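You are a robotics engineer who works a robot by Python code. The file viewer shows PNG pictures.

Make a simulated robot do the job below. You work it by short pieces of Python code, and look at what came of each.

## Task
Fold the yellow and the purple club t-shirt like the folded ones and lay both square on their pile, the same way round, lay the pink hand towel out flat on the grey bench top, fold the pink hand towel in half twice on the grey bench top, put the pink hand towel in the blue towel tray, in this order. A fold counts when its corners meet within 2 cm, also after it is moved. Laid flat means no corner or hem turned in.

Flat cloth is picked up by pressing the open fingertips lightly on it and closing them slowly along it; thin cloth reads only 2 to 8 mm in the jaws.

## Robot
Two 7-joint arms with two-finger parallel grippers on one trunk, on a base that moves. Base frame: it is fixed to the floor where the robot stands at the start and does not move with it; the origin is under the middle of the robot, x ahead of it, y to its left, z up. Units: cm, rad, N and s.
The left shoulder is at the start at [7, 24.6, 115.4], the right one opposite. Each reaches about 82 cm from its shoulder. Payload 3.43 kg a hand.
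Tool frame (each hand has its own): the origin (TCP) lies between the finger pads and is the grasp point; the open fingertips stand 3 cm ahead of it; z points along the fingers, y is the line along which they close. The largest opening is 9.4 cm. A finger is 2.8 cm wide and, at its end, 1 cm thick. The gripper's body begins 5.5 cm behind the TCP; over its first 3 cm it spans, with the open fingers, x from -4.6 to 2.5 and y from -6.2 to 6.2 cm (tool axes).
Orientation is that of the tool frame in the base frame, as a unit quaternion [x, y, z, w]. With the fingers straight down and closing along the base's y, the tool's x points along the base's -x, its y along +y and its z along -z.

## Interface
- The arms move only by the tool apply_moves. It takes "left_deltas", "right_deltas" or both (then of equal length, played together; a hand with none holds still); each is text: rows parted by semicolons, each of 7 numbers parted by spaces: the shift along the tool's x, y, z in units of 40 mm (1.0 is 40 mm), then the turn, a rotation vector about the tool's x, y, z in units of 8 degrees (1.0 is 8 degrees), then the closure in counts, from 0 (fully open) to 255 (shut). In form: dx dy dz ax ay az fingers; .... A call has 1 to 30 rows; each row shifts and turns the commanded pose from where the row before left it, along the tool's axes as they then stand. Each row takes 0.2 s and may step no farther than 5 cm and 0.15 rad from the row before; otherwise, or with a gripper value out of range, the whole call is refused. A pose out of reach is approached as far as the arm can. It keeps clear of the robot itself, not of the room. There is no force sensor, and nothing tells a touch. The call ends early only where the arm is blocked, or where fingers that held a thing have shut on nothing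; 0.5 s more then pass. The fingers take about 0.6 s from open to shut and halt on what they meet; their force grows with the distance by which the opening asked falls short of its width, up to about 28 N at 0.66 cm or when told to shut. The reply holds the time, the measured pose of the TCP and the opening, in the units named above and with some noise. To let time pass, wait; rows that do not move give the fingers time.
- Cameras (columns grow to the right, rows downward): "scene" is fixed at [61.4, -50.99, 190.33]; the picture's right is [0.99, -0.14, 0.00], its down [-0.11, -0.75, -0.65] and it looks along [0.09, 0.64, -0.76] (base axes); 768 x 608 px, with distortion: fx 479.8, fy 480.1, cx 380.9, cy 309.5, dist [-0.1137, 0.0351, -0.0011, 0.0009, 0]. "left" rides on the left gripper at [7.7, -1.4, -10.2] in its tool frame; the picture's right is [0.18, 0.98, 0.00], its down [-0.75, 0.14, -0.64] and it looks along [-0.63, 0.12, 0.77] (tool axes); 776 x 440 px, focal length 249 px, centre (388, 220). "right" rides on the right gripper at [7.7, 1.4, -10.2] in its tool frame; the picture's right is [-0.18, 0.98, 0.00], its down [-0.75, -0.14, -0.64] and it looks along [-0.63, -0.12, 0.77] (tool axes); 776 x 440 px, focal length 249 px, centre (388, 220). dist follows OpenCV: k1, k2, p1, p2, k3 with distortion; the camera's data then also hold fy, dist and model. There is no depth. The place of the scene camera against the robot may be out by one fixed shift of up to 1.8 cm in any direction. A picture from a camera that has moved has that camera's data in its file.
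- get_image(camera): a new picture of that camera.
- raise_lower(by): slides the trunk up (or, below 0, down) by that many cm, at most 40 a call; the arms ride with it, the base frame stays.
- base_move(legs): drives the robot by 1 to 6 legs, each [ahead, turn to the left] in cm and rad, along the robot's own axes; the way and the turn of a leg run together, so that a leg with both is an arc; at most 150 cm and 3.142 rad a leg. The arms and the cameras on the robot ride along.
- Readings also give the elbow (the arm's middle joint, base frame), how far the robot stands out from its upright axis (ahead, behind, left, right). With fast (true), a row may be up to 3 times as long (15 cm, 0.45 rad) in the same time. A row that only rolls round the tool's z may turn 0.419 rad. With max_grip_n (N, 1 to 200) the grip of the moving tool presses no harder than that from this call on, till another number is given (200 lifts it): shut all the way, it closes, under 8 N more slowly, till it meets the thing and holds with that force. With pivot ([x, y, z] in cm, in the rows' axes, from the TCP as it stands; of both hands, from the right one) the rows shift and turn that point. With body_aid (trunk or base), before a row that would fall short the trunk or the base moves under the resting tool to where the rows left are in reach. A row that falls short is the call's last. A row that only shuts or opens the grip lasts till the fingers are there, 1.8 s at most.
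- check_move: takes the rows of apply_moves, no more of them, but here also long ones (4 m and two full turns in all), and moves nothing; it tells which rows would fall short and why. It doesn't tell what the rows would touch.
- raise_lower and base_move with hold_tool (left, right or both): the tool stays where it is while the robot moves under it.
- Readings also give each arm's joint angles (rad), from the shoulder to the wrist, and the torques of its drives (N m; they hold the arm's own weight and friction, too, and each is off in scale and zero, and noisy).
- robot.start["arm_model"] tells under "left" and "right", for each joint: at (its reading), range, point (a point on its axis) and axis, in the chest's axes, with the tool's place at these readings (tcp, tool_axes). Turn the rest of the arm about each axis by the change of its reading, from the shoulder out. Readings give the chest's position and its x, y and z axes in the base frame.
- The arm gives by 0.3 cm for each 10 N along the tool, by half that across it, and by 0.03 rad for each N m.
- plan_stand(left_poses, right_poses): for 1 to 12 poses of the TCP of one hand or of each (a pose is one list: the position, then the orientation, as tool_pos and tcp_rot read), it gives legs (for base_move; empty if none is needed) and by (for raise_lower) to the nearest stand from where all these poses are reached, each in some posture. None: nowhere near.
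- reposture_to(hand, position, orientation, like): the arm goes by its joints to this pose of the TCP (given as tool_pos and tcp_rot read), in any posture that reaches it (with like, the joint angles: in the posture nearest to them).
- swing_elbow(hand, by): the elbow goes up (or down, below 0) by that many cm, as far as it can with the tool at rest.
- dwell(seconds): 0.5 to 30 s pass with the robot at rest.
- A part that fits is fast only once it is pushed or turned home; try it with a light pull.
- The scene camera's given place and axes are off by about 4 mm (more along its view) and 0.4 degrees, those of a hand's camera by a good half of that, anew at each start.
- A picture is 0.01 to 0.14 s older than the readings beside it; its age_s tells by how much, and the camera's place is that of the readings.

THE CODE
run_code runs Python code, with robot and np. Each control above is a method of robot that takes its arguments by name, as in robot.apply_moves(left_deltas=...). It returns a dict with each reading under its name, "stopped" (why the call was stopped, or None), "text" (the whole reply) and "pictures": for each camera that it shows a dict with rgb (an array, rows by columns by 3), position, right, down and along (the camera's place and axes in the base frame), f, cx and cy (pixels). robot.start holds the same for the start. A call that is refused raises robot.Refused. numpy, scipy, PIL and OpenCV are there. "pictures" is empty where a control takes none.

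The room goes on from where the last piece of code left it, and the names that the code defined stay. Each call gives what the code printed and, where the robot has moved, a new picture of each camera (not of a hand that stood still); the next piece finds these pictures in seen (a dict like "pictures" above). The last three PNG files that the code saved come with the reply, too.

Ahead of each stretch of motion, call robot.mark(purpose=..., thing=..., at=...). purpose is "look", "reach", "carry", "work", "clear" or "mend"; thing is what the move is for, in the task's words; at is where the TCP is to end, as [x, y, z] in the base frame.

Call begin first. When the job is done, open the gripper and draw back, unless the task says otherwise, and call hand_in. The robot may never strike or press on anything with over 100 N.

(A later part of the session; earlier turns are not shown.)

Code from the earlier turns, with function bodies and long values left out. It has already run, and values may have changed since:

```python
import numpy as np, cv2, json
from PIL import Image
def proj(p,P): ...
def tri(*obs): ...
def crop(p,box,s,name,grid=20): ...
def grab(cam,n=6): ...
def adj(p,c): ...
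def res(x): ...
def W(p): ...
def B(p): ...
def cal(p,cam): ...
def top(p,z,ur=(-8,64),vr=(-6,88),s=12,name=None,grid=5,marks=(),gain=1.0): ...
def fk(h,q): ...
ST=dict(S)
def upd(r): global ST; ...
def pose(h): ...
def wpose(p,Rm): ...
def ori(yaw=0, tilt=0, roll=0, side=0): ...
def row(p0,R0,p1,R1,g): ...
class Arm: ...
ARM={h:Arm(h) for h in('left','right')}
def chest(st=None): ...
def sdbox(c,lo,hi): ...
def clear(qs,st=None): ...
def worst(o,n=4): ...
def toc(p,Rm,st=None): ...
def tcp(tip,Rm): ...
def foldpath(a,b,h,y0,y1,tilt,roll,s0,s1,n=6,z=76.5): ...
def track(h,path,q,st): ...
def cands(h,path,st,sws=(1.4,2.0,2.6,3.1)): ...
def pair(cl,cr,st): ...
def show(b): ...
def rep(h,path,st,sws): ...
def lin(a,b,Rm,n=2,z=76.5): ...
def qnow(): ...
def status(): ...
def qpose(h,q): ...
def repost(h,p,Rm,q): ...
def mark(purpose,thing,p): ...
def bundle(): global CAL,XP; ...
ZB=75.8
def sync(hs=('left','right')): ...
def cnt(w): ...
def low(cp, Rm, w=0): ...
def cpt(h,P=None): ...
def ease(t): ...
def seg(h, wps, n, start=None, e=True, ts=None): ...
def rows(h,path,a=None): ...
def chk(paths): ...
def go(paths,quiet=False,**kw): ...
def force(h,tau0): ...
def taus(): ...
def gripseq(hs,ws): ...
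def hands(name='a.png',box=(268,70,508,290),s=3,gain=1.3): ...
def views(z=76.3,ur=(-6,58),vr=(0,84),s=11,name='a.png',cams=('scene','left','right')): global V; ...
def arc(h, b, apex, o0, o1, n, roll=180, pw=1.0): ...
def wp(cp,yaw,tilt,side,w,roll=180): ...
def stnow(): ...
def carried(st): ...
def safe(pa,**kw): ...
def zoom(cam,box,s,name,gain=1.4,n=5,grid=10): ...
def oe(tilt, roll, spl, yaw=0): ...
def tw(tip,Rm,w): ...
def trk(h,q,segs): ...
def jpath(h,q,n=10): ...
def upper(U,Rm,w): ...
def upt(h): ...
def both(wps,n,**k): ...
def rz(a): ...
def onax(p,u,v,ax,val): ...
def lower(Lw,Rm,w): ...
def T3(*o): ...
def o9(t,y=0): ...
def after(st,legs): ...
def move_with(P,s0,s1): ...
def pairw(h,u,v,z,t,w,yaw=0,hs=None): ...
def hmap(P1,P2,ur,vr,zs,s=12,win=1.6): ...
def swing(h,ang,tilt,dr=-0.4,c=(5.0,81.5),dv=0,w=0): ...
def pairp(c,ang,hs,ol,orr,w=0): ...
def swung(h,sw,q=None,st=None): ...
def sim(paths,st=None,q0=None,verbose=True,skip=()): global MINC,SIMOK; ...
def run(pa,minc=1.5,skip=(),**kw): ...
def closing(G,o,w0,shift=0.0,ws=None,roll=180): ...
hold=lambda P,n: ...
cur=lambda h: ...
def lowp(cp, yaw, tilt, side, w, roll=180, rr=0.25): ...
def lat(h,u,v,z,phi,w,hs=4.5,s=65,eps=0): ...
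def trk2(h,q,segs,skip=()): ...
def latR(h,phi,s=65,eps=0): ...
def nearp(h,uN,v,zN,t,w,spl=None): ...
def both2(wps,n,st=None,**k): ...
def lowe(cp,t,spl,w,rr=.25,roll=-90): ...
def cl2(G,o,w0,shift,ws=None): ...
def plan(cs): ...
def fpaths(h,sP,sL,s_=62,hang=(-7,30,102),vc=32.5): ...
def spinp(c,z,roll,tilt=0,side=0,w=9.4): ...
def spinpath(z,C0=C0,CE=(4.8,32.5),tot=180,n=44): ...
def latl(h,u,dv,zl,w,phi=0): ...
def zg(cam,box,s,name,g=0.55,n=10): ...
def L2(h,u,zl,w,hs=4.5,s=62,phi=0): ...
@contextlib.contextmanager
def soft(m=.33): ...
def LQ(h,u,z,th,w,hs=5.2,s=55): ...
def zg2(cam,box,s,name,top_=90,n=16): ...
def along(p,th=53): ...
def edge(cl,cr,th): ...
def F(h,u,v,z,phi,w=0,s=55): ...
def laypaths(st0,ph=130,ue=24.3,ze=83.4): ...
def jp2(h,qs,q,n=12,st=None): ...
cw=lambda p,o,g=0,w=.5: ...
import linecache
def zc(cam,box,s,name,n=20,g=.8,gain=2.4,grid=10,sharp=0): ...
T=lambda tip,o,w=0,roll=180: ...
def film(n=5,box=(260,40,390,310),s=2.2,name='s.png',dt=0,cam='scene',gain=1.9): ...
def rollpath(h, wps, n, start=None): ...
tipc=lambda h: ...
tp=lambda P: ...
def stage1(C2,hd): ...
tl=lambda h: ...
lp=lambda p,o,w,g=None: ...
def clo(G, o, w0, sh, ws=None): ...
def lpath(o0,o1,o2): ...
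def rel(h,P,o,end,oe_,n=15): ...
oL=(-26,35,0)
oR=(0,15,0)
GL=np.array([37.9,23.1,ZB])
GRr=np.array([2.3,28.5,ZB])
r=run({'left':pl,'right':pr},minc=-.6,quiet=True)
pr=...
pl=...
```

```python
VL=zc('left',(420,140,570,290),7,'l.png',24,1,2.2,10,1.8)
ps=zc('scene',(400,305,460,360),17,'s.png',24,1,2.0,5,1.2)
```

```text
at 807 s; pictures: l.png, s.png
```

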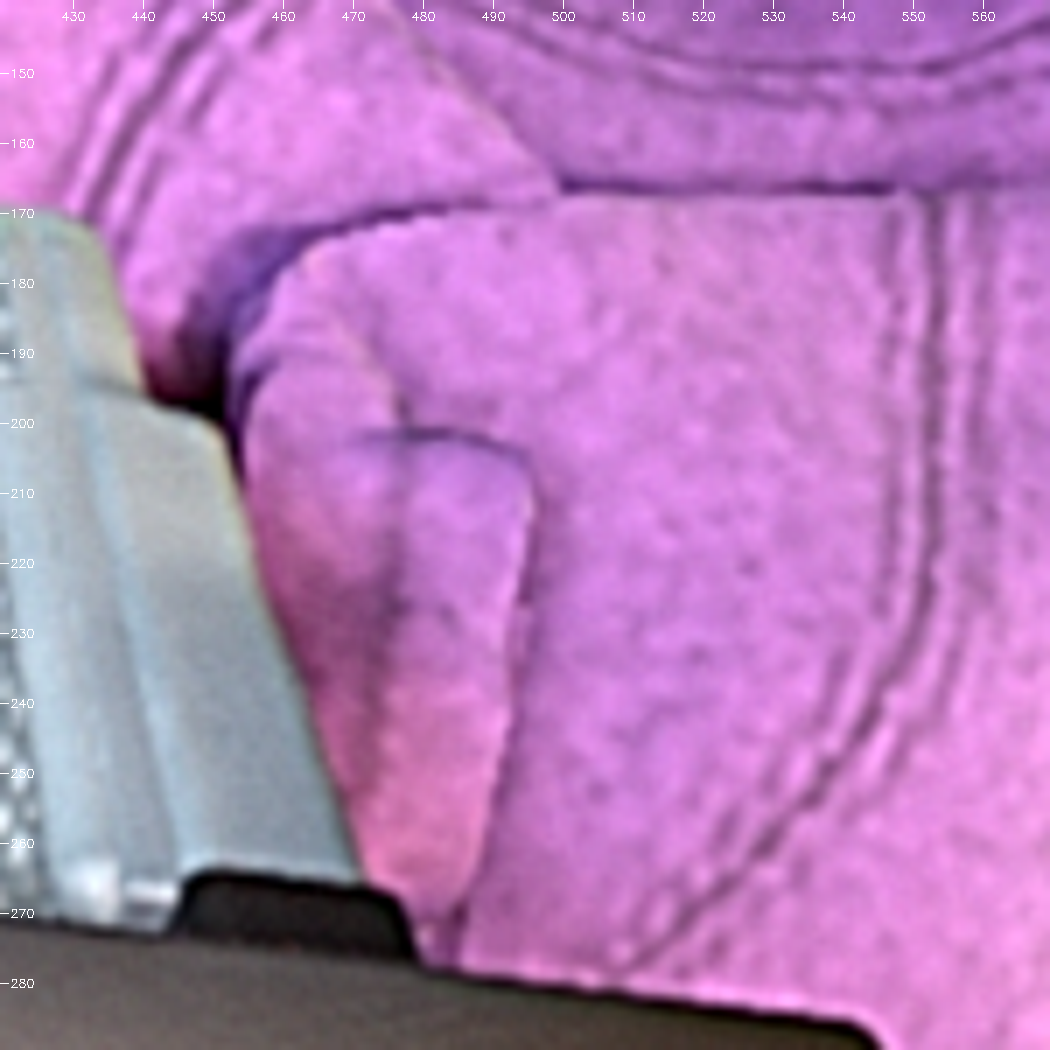

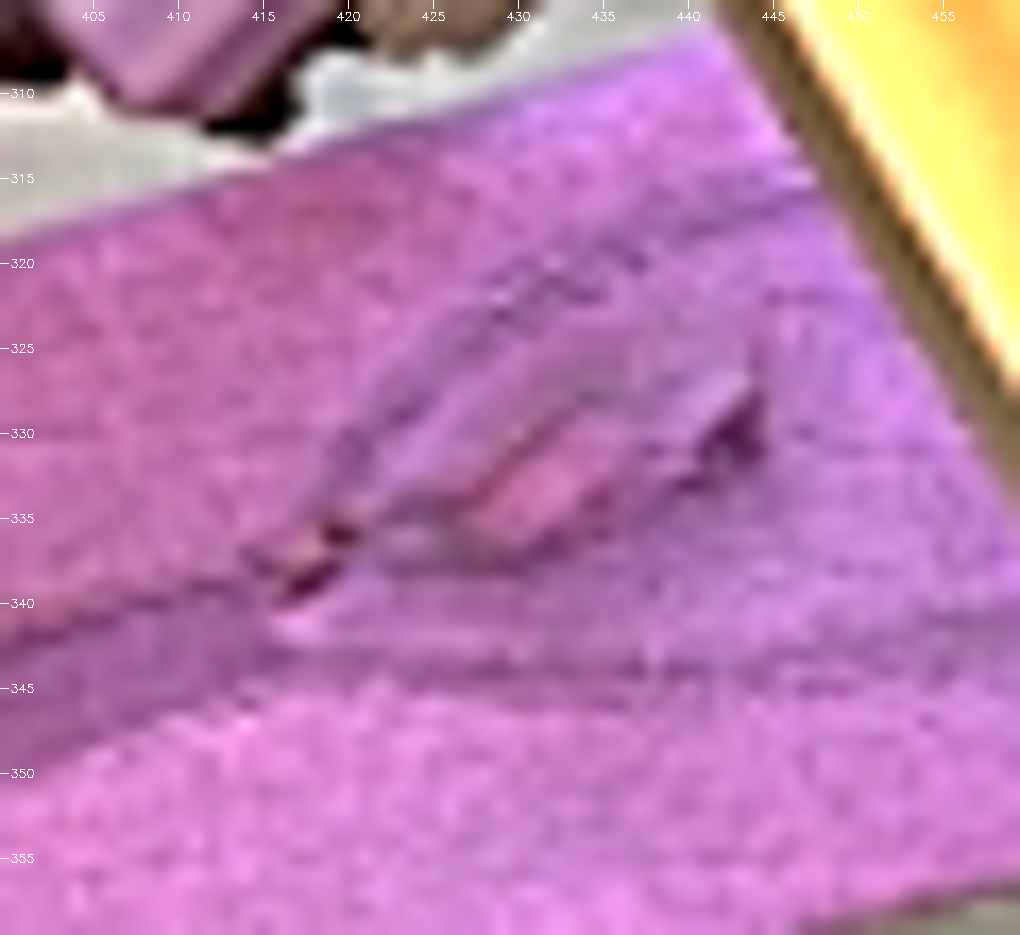

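```python
print(T3((VL,495,207),(ps,439,333.5)),T3((VL,485,270),(ps,426,338)),T3((VL,476,201),(ps,443.5,328)))
for z in (77.5,78.2,79): print(z,[onax(VL,*xy,2,z).round(1)[:2].tolist() for xy in [(495,207),(492,240),(486,268),(477,201),(454,197)]],[onax(ps,*xy,2,z).round(1)[:2].tolist() for xy in [(439,333.5),(430,338),(443.5,328)]])
```

```text
(array([38.6, 44.1, 77.5]), [0.98, 0.98]) (array([33.6, 43.5, 77.9]), [0.48, 0.48]) (array([39.7, 45.6, 77.2]), [0.06, 0.06])
77.5 [[39.6, 43.9], [36.8, 43.3], [34.3, 43.1], [39.6, 45.6], [39.3, 47.6]] [[37.5, 44.0], [34.4, 43.5], [39.7, 45.4]]
78.2 [[39.4, 44.2], [36.6, 43.6], [34.2, 43.4], [39.4, 45.8], [39.1, 47.7]] [[37.3, 43.5], [34.1, 43.0], [39.4, 44.9]]
79 [[39.2, 44.4], [36.5, 43.9], [34.2, 43.7], [39.2, 46.0], [38.9, 47.9]] [[36.9, 43.0], [33.8, 42.5], [39.0, 44.4]]
at 807 s; pictures: none, as the robot has not moved
```

```python
G=np.array([37.7,44.4,77.1]); o=(-4,42,0)
pl=seg('left',[wp(G+[-.5,1.5,4.2],0,44,2,3.4),wp(G,*o,3.4)],9)+closing(G,o,3.4,.8)
mark('work','purple club t-shirt right cuff',pl[-1][0])
if run({'left':pl},minc=1.5,quiet=True):
    print(ST['left_grip_width'])
    if ST['left_grip_width']>0.12:
        pl=seg('left',[wp([38.0,46.5,79.0],0,43,-8,0),wp([38.8,49.3,78.6],8,43,-18,0)],7)
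        run({'left':pl})
VL=zc('left',(300,60,660,300),3.3,'l.png',10,1,2.0,20,1.5); top(VL,77.2,(25,55),(30,62),26,'b.png')
ps=zc('scene',(390,290,480,370),11,'s.png',12,1,2.0,10,1.2)
```

```text
sim 15 err {'left': 0.01} lim {'left': (0.64, 2)} step {'left': [1.5, 0.053]} dq {'left': 0.05} 
    [('l:shelf', 5.2, 'wrist@1'), ('l:bench', 6.3, 'body+@9'), ('l:towel', 6.9, 'wrist@1'), ('arms', 8.4, 'wrist/cam@2'), ('l:handle', 11.2, 'ua2@13')] 
    {'left': [1.8, 0.25, 0.65, 1.33, 0.87, 0.58, 1.45]}
0.29
sim 7 err {'left': 0} lim {'left': (0.69, 2)} step {'left': [1.0, 0.073]} dq {'left': 0.06} 
    [('l:frame', 5.9, 'elbow@6'), ('l:bench', 6.4, 'body-@6'), ('l:handle', 6.6, 'ua2@6'), ('l:shelf', 7.0, 'fa3@2'), ('l:wall', 7.2, 'elbow@6')] 
    {'left': [1.74, 0.5, 0.8, 1.39, 0.7, 0.51, 1.75]}
err {'left': ([-0.02, 0.03, -0.08], 0.002)}
t 813.3 stopped None chest [-32.1  32.8 111.1] -0.8
  left tip [39.76 49.77 79.42] z [ 0.71 -0.13 -0.7 ] grip 0.28 q [1.74 0.5  0.81 1.39 0.69 0.52 1.74] sw 2.22 elb [  2.  69. 114.]
  right tip [ 3.33 44.46 82.1 ] z [ 0.27  0.13 -0.95] grip 3.25 q [1.24 0.08 1.56 1.9  0.32 1.92 1.18] sw 1.54 elb [  2.   8. 102.]
   [('l:frame', 5.8, 'elbow'), ('l:bench', 6.3, 'body-'), ('l:handle', 6.5, 'ua2'), ('l:wall', 7.1, 'elbow'), ('l:shelf', 8.0, 'fa3')]
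at 813 s; pictures: scene, left, l.png, b.png, s.png
```

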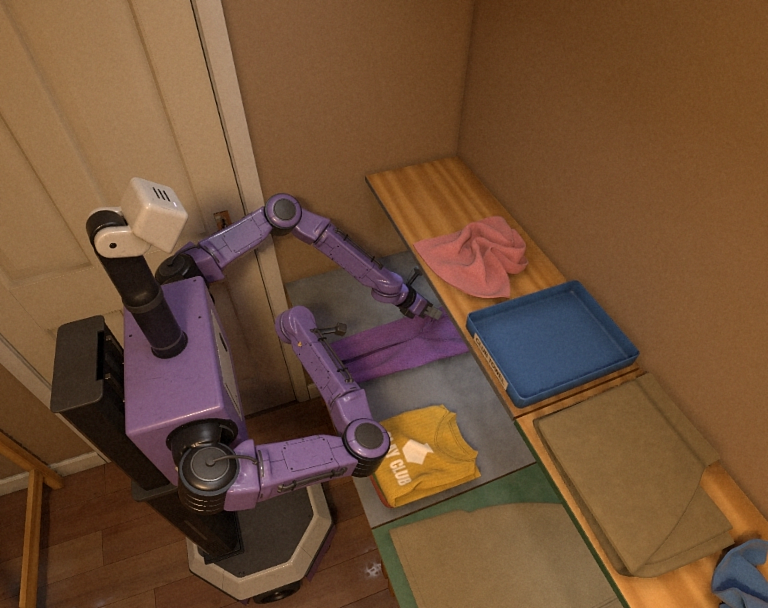

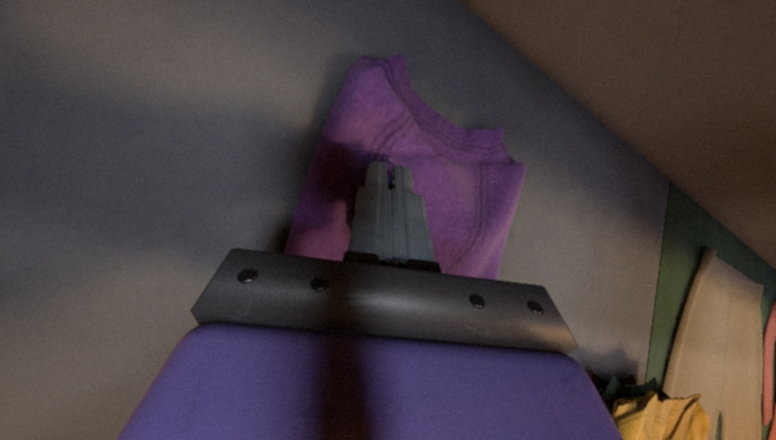

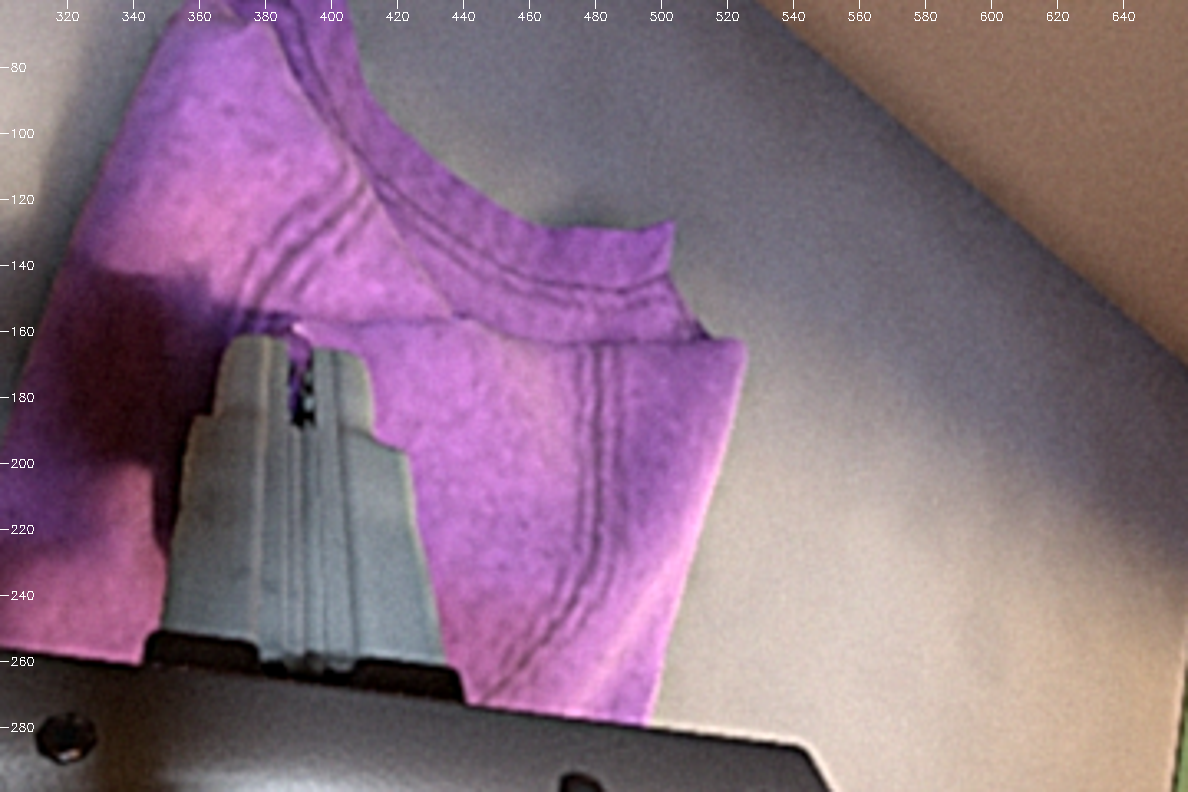

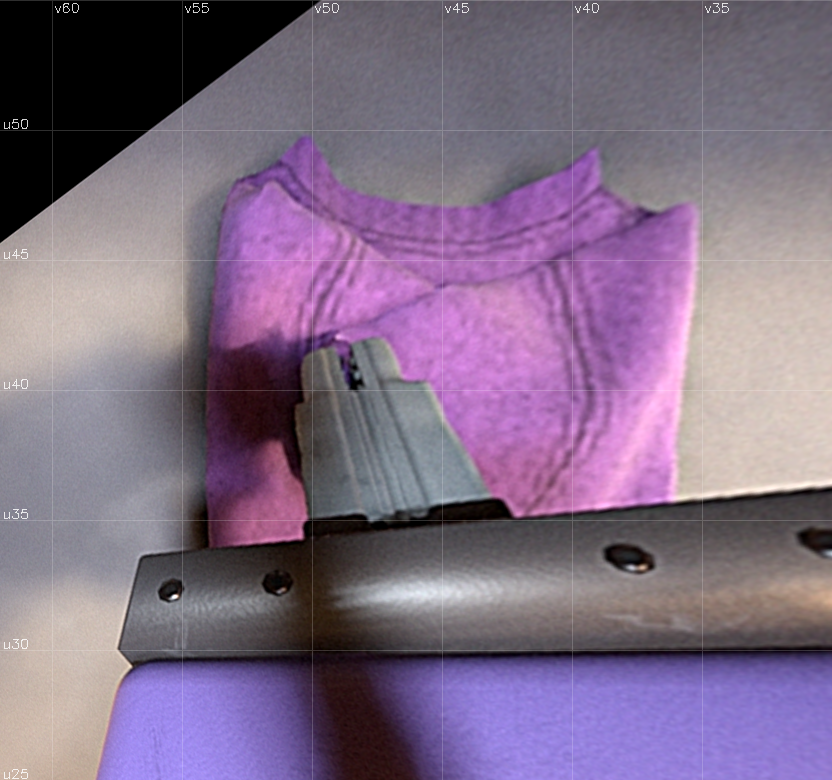

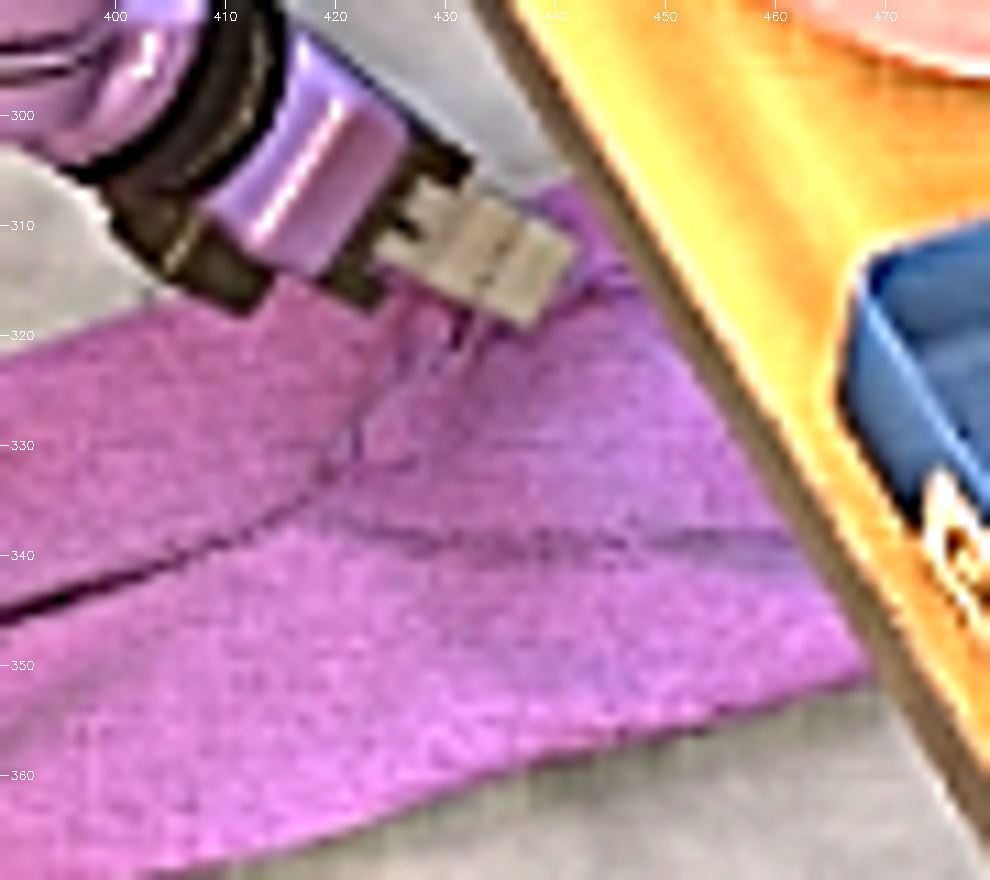

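```python
pl=seg('left',[wp([38.8,48.2,78.3],8,43,-18,0)],3)
pl+=seg('left',[wp([38.8,49,78.3],9,43,-13,2.2),wp([38.8,50.2,78.1],10,43,-6,2.2),wp([38.8,53.2,78.1],12,43,2,2.2),wp([33,53,84],10,46,10,3.2)],13,start=pl[-1],ts=[0,.22,.42,.66,1],e=False)
mark('clear','purple club t-shirt',pl[-1][0])
if run({'left':pl},minc=2): views(77,(-2,58),(25,65),17,cams=('scene','left'))
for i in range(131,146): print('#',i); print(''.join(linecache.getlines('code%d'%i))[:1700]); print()
```

```text
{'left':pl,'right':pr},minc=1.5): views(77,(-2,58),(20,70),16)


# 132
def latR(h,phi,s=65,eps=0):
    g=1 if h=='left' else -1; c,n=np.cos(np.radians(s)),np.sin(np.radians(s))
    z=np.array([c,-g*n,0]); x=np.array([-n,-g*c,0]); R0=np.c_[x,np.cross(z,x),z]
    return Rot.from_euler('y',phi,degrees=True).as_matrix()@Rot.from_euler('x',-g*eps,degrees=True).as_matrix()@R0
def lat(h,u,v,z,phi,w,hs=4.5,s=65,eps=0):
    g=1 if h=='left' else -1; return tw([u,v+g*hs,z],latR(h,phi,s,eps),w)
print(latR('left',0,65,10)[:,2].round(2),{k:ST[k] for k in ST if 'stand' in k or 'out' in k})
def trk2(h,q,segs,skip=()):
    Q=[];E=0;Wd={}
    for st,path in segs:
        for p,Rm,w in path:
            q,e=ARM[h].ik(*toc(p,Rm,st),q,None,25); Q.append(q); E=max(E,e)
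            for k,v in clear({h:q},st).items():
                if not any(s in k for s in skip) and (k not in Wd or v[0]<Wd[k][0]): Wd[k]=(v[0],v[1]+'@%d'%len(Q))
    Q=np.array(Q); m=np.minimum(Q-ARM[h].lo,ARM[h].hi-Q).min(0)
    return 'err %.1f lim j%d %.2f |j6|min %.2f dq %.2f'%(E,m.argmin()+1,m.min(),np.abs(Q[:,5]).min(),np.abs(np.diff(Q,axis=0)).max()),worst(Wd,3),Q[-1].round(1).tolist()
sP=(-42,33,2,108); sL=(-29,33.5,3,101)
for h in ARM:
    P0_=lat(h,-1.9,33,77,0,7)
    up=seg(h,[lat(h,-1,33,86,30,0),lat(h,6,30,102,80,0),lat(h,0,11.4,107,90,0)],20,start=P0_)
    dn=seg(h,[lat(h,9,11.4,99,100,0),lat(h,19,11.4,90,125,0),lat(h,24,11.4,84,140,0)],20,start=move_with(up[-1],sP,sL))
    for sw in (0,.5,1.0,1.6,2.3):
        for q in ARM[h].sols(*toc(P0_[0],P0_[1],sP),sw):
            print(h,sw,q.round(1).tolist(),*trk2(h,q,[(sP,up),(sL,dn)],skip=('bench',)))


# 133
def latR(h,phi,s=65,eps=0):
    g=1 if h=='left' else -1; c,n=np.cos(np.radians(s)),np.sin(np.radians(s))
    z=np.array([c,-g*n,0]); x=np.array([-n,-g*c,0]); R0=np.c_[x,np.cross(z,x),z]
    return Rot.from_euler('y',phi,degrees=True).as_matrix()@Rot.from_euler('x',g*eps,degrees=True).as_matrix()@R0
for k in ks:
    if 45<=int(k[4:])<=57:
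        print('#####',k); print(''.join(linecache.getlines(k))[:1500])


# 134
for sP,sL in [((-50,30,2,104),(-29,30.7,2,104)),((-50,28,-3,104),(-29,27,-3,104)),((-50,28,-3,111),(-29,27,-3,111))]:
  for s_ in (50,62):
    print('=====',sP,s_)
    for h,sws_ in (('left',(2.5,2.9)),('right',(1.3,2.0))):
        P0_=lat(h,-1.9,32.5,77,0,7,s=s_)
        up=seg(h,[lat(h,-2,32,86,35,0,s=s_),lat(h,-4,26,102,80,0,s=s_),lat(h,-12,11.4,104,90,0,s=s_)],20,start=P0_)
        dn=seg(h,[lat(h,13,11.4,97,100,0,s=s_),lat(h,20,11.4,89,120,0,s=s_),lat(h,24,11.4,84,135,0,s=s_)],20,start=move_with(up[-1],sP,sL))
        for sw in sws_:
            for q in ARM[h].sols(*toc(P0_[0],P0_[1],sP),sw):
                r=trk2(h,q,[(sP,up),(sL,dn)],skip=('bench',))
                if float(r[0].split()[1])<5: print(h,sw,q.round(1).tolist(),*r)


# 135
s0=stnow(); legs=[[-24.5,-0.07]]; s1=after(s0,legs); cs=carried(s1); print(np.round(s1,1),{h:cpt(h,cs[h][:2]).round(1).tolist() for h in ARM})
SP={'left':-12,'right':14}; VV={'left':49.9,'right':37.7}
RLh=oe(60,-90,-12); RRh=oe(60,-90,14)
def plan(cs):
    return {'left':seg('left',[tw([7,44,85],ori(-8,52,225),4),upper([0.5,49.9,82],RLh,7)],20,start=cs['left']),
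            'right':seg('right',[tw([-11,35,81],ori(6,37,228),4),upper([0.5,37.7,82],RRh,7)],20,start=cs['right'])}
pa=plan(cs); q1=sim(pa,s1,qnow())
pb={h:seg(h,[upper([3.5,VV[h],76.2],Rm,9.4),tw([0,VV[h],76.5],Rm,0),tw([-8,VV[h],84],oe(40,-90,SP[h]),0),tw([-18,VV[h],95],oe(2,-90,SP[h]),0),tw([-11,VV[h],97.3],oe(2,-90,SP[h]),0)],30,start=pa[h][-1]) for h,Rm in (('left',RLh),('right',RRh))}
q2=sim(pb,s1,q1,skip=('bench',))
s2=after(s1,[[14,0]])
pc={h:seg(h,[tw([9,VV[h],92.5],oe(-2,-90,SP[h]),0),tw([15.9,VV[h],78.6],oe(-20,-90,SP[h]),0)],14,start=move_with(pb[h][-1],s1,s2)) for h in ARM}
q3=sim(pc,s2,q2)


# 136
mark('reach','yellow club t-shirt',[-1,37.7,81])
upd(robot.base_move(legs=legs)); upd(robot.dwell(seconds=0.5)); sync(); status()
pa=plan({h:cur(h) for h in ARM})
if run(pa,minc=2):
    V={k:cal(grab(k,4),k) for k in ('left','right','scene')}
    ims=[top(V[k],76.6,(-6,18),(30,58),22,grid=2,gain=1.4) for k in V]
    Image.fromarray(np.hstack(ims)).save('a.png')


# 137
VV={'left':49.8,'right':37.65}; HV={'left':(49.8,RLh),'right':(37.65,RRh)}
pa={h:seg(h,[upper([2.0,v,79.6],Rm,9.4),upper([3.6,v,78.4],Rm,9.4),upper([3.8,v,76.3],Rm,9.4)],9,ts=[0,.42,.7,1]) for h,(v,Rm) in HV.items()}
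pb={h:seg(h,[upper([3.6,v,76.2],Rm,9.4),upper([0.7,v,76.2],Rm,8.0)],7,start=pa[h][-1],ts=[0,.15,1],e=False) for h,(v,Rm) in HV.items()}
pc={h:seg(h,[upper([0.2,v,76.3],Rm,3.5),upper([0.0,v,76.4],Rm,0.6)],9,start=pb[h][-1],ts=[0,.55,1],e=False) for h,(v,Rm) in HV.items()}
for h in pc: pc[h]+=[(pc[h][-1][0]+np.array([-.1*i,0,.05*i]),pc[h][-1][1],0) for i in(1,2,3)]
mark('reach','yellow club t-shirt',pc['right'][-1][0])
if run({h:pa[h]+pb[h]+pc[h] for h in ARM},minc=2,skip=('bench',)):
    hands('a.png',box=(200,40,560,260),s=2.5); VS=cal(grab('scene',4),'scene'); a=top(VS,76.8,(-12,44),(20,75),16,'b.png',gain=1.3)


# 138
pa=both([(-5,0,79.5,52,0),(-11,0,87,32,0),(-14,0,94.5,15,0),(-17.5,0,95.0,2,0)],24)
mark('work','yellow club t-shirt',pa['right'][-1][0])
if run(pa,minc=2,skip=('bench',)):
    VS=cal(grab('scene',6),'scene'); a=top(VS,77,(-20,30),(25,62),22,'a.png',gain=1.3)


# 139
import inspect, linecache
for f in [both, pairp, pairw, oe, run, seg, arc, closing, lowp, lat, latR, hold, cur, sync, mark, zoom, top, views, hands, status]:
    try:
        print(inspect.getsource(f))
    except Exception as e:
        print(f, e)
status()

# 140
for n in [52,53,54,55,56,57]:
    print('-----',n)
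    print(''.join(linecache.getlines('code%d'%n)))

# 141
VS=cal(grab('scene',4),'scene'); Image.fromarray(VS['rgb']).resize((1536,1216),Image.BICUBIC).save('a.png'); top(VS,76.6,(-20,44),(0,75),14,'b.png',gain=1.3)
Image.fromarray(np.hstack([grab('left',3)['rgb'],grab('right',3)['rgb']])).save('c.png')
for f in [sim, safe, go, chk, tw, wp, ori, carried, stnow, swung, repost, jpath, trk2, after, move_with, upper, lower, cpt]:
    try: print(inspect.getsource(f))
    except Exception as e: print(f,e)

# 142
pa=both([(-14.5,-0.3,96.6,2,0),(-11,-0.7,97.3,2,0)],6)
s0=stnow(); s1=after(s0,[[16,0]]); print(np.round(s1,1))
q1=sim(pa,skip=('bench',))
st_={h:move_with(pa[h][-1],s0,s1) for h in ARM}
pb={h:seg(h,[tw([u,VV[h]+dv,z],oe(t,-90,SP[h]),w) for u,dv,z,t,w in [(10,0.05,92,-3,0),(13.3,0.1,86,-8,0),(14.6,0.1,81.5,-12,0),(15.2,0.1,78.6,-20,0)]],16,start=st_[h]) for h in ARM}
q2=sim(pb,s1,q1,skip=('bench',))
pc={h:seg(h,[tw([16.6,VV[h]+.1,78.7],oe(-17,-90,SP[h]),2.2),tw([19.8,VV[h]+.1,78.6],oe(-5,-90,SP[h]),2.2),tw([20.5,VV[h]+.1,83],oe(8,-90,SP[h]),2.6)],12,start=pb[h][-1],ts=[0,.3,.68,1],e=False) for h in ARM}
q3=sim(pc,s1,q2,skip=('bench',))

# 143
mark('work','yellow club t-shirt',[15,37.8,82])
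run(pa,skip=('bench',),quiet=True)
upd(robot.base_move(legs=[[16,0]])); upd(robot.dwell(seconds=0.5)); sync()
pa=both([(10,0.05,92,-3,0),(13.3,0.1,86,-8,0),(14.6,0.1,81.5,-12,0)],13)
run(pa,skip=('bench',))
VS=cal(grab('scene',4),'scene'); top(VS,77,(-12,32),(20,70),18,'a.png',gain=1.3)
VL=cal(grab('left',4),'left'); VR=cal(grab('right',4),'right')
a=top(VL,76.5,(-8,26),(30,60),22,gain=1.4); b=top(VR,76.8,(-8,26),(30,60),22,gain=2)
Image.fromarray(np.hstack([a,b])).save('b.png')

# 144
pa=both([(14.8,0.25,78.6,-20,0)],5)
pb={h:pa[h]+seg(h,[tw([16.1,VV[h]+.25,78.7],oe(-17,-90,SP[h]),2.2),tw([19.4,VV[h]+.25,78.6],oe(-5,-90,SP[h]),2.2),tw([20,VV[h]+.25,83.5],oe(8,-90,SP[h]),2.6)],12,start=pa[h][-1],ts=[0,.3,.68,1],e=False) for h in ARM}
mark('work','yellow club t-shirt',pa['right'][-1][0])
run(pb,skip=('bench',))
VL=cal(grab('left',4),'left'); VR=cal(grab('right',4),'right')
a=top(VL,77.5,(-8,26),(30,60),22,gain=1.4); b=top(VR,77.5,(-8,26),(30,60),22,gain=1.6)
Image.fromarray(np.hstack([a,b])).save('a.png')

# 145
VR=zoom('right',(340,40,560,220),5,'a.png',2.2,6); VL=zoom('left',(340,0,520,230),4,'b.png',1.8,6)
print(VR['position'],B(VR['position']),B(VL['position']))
at 817 s; pictures: scene, left, a.png, b.png
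```

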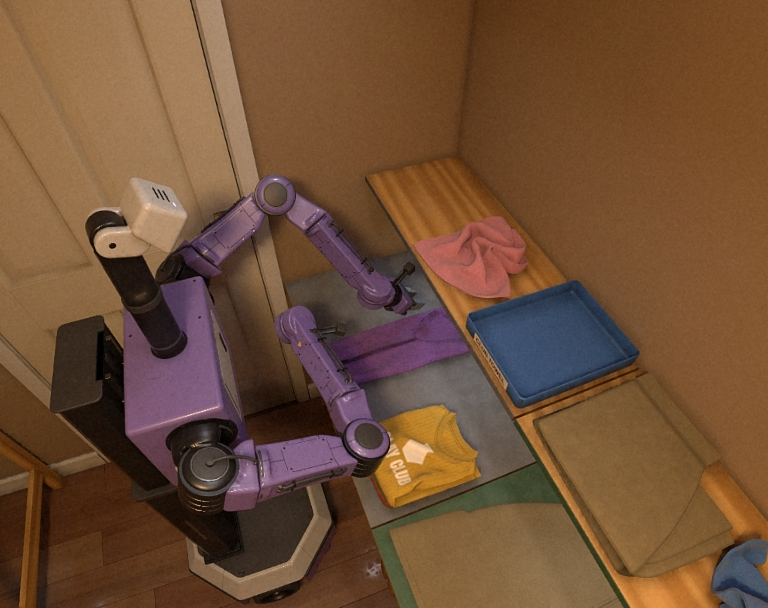

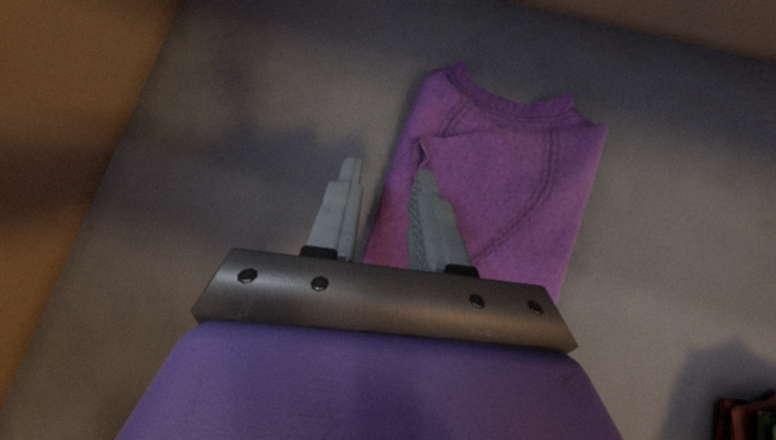

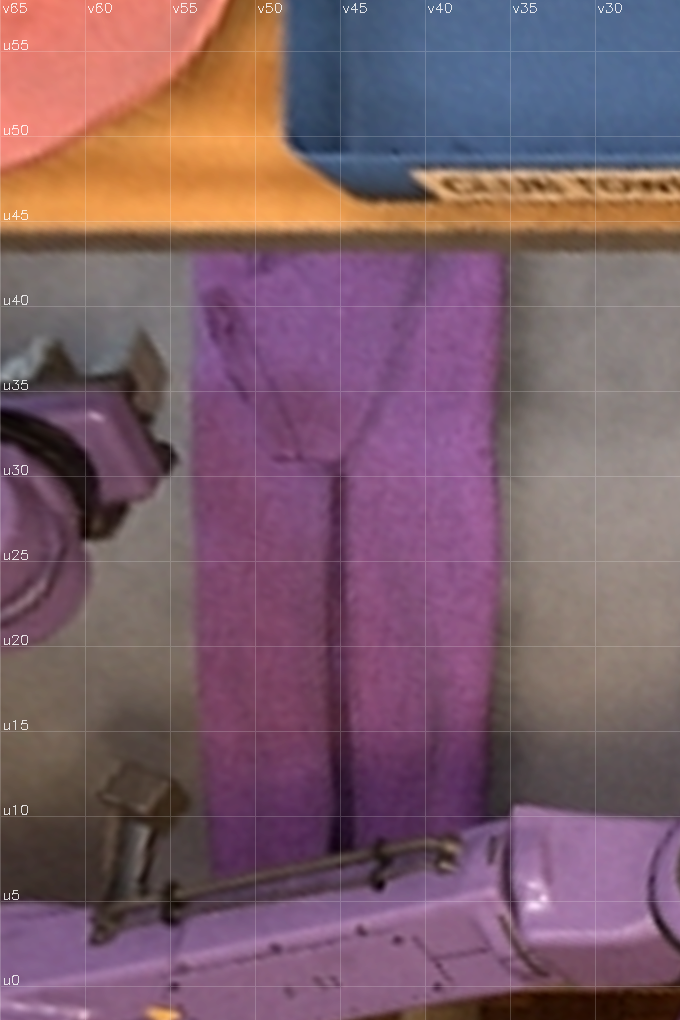

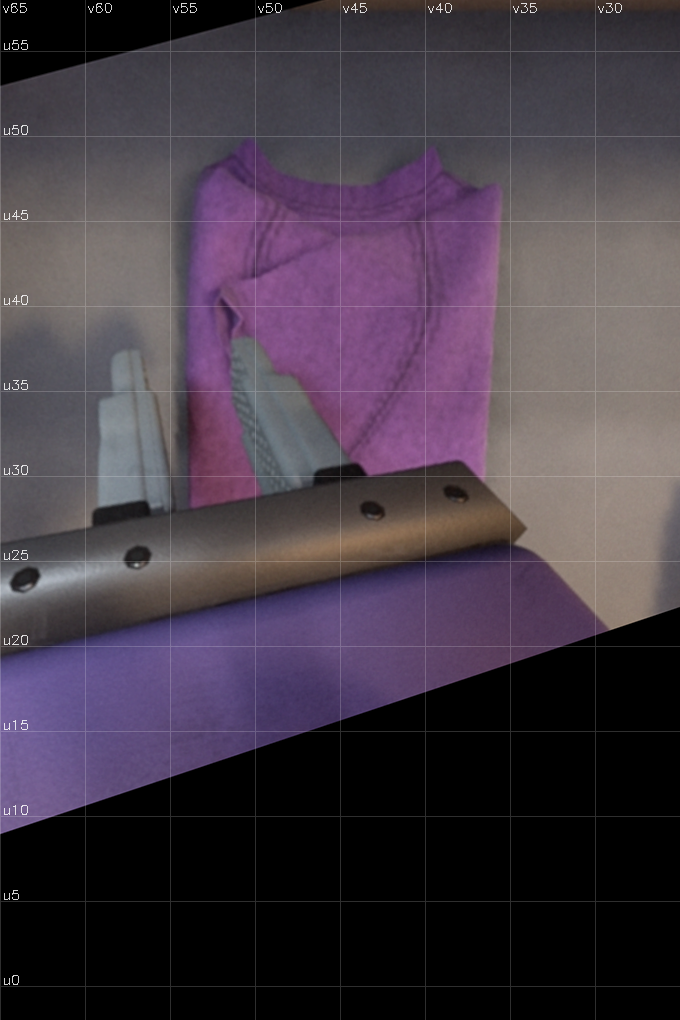

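```python
import linecache
status()
VS=cal(grab('scene',6),'scene'); Image.fromarray(VS['rgb']).resize((1536,1216),Image.BICUBIC).save('a.png'); top(VS,76.6,(-8,56),(0,66),16,'b.png',gain=1.5)
Image.fromarray(np.hstack([grab('left',3)['rgb'],grab('right',3)['rgb']])).save('c.png')
ks=sorted([k for k in linecache.cache if k.startswith('code')],key=lambda k:int(k[4:])); print(ks[0],ks[-1],len(ks))
```

```text
t 817.0 stopped None chest [-32.1  32.8 111.1] -0.8
  left tip [33.98 53.01 84.92] z [ 0.69  0.24 -0.69] grip 3.16 q [2.08 0.33 0.55 1.69 0.73 0.97 1.55] sw 2.54 elb [  1.  65. 123.]
  right tip [ 3.34 44.46 82.09] z [ 0.27  0.13 -0.95] grip 3.25 q [1.24 0.08 1.56 1.9  0.32 1.92 1.18] sw 1.54 elb [  2.   8. 102.]
   [('l:shelf', 5.7, 'cam'), ('arms', 6.2, 'wrist/cam'), ('l:towel', 7.1, 'cam'), ('l:frame', 9.5, 'elbow'), ('l:wall', 11.2, 'elbow')]
code0 code324 325
at 817 s; pictures: a.png, b.png, c.png
```

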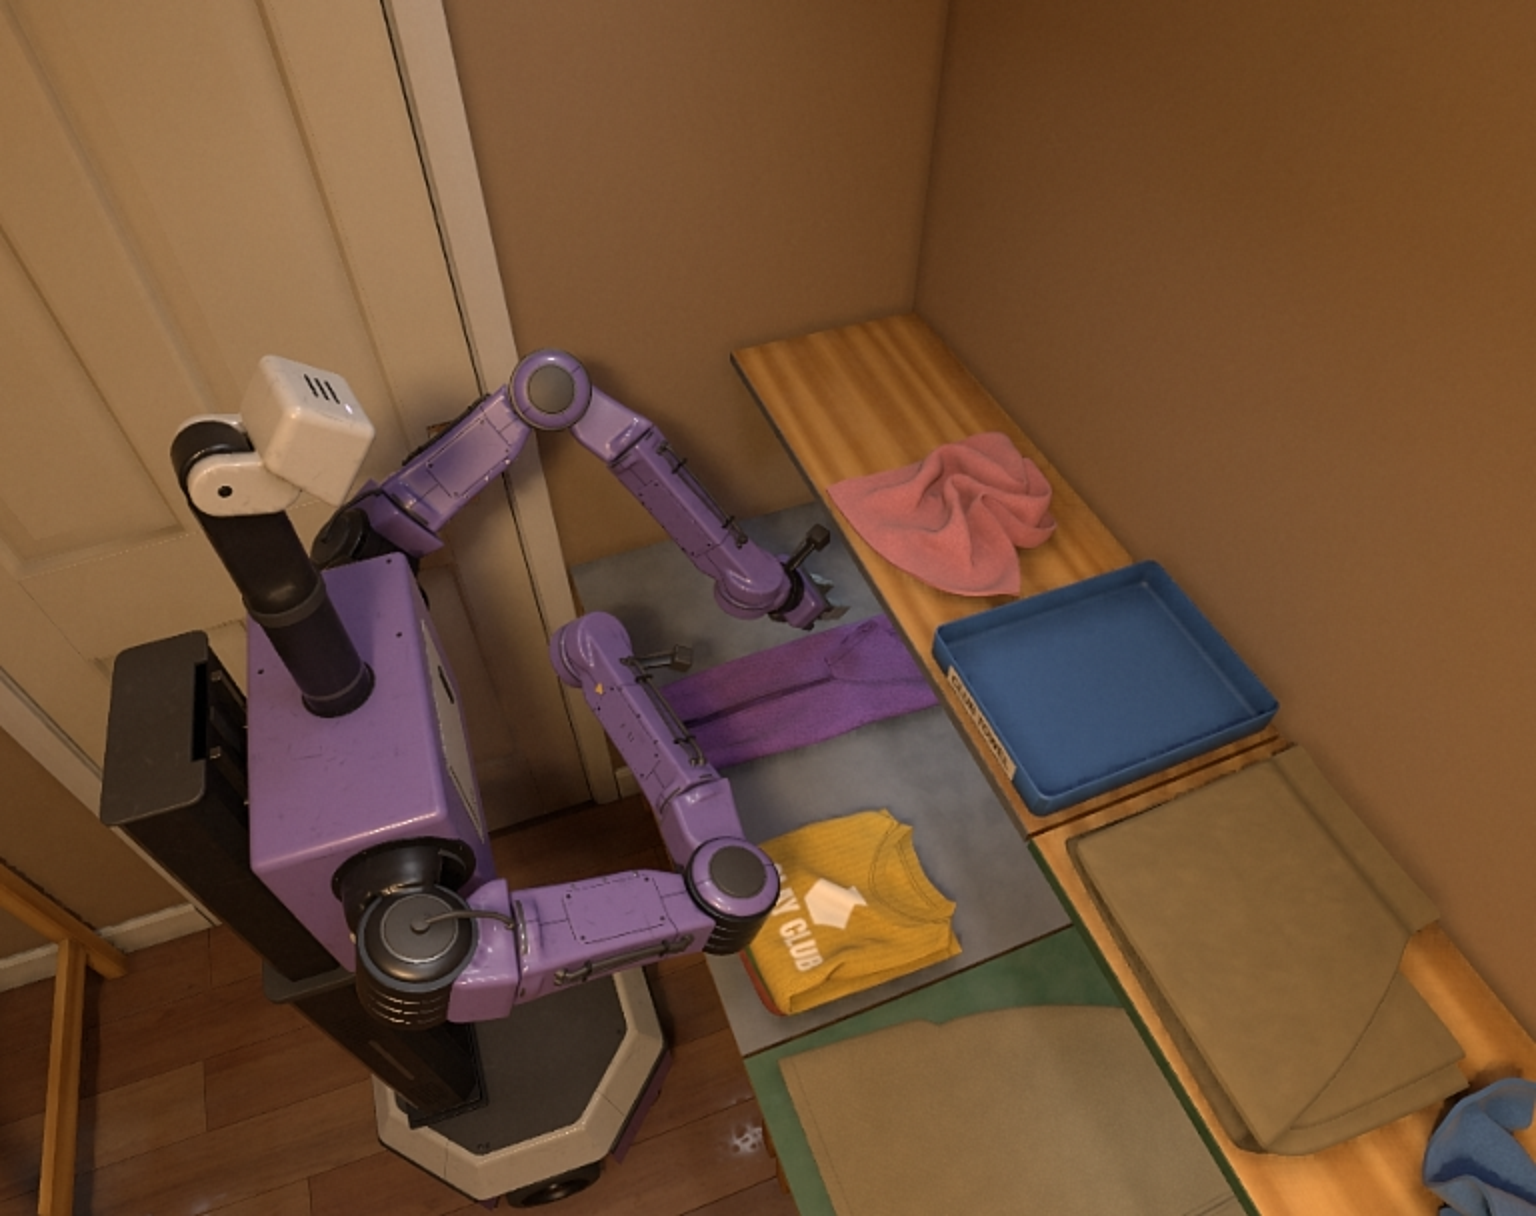

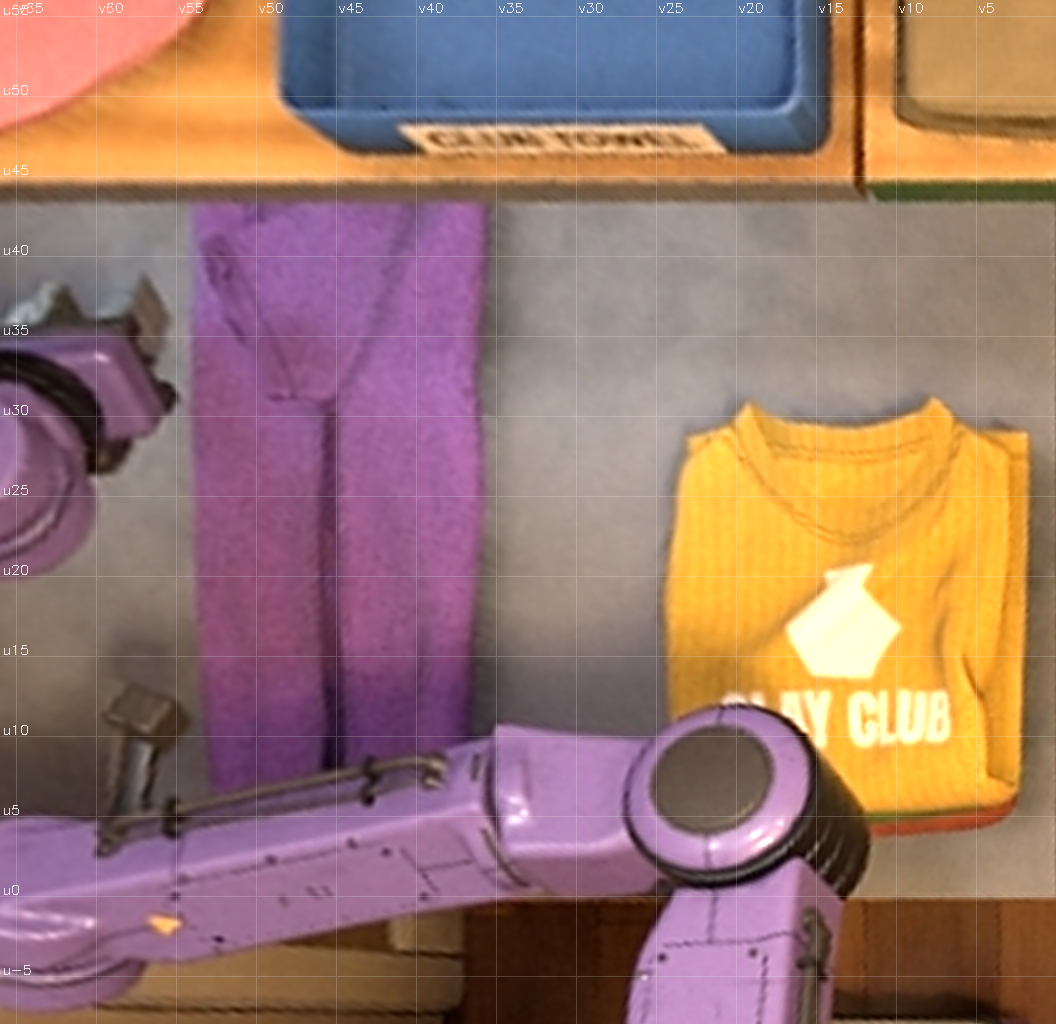

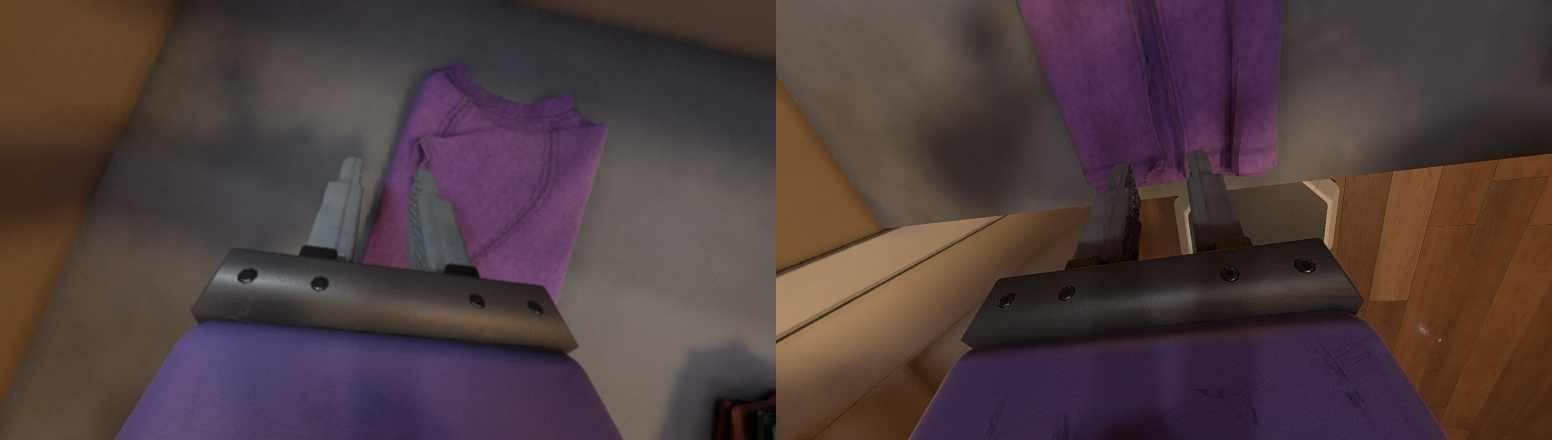

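```python
VR=zc('right',(290,40,520,210),6,'a.png',n=16,gain=2.2)
top(VR,76.3,(-3,20),(31,57),40,'b.png',grid=2)
VL=zc('left',(370,50,620,310),4,'c.png',n=12,gain=2.0)
```

```text
at 817 s; pictures: a.png, b.png, c.png
```

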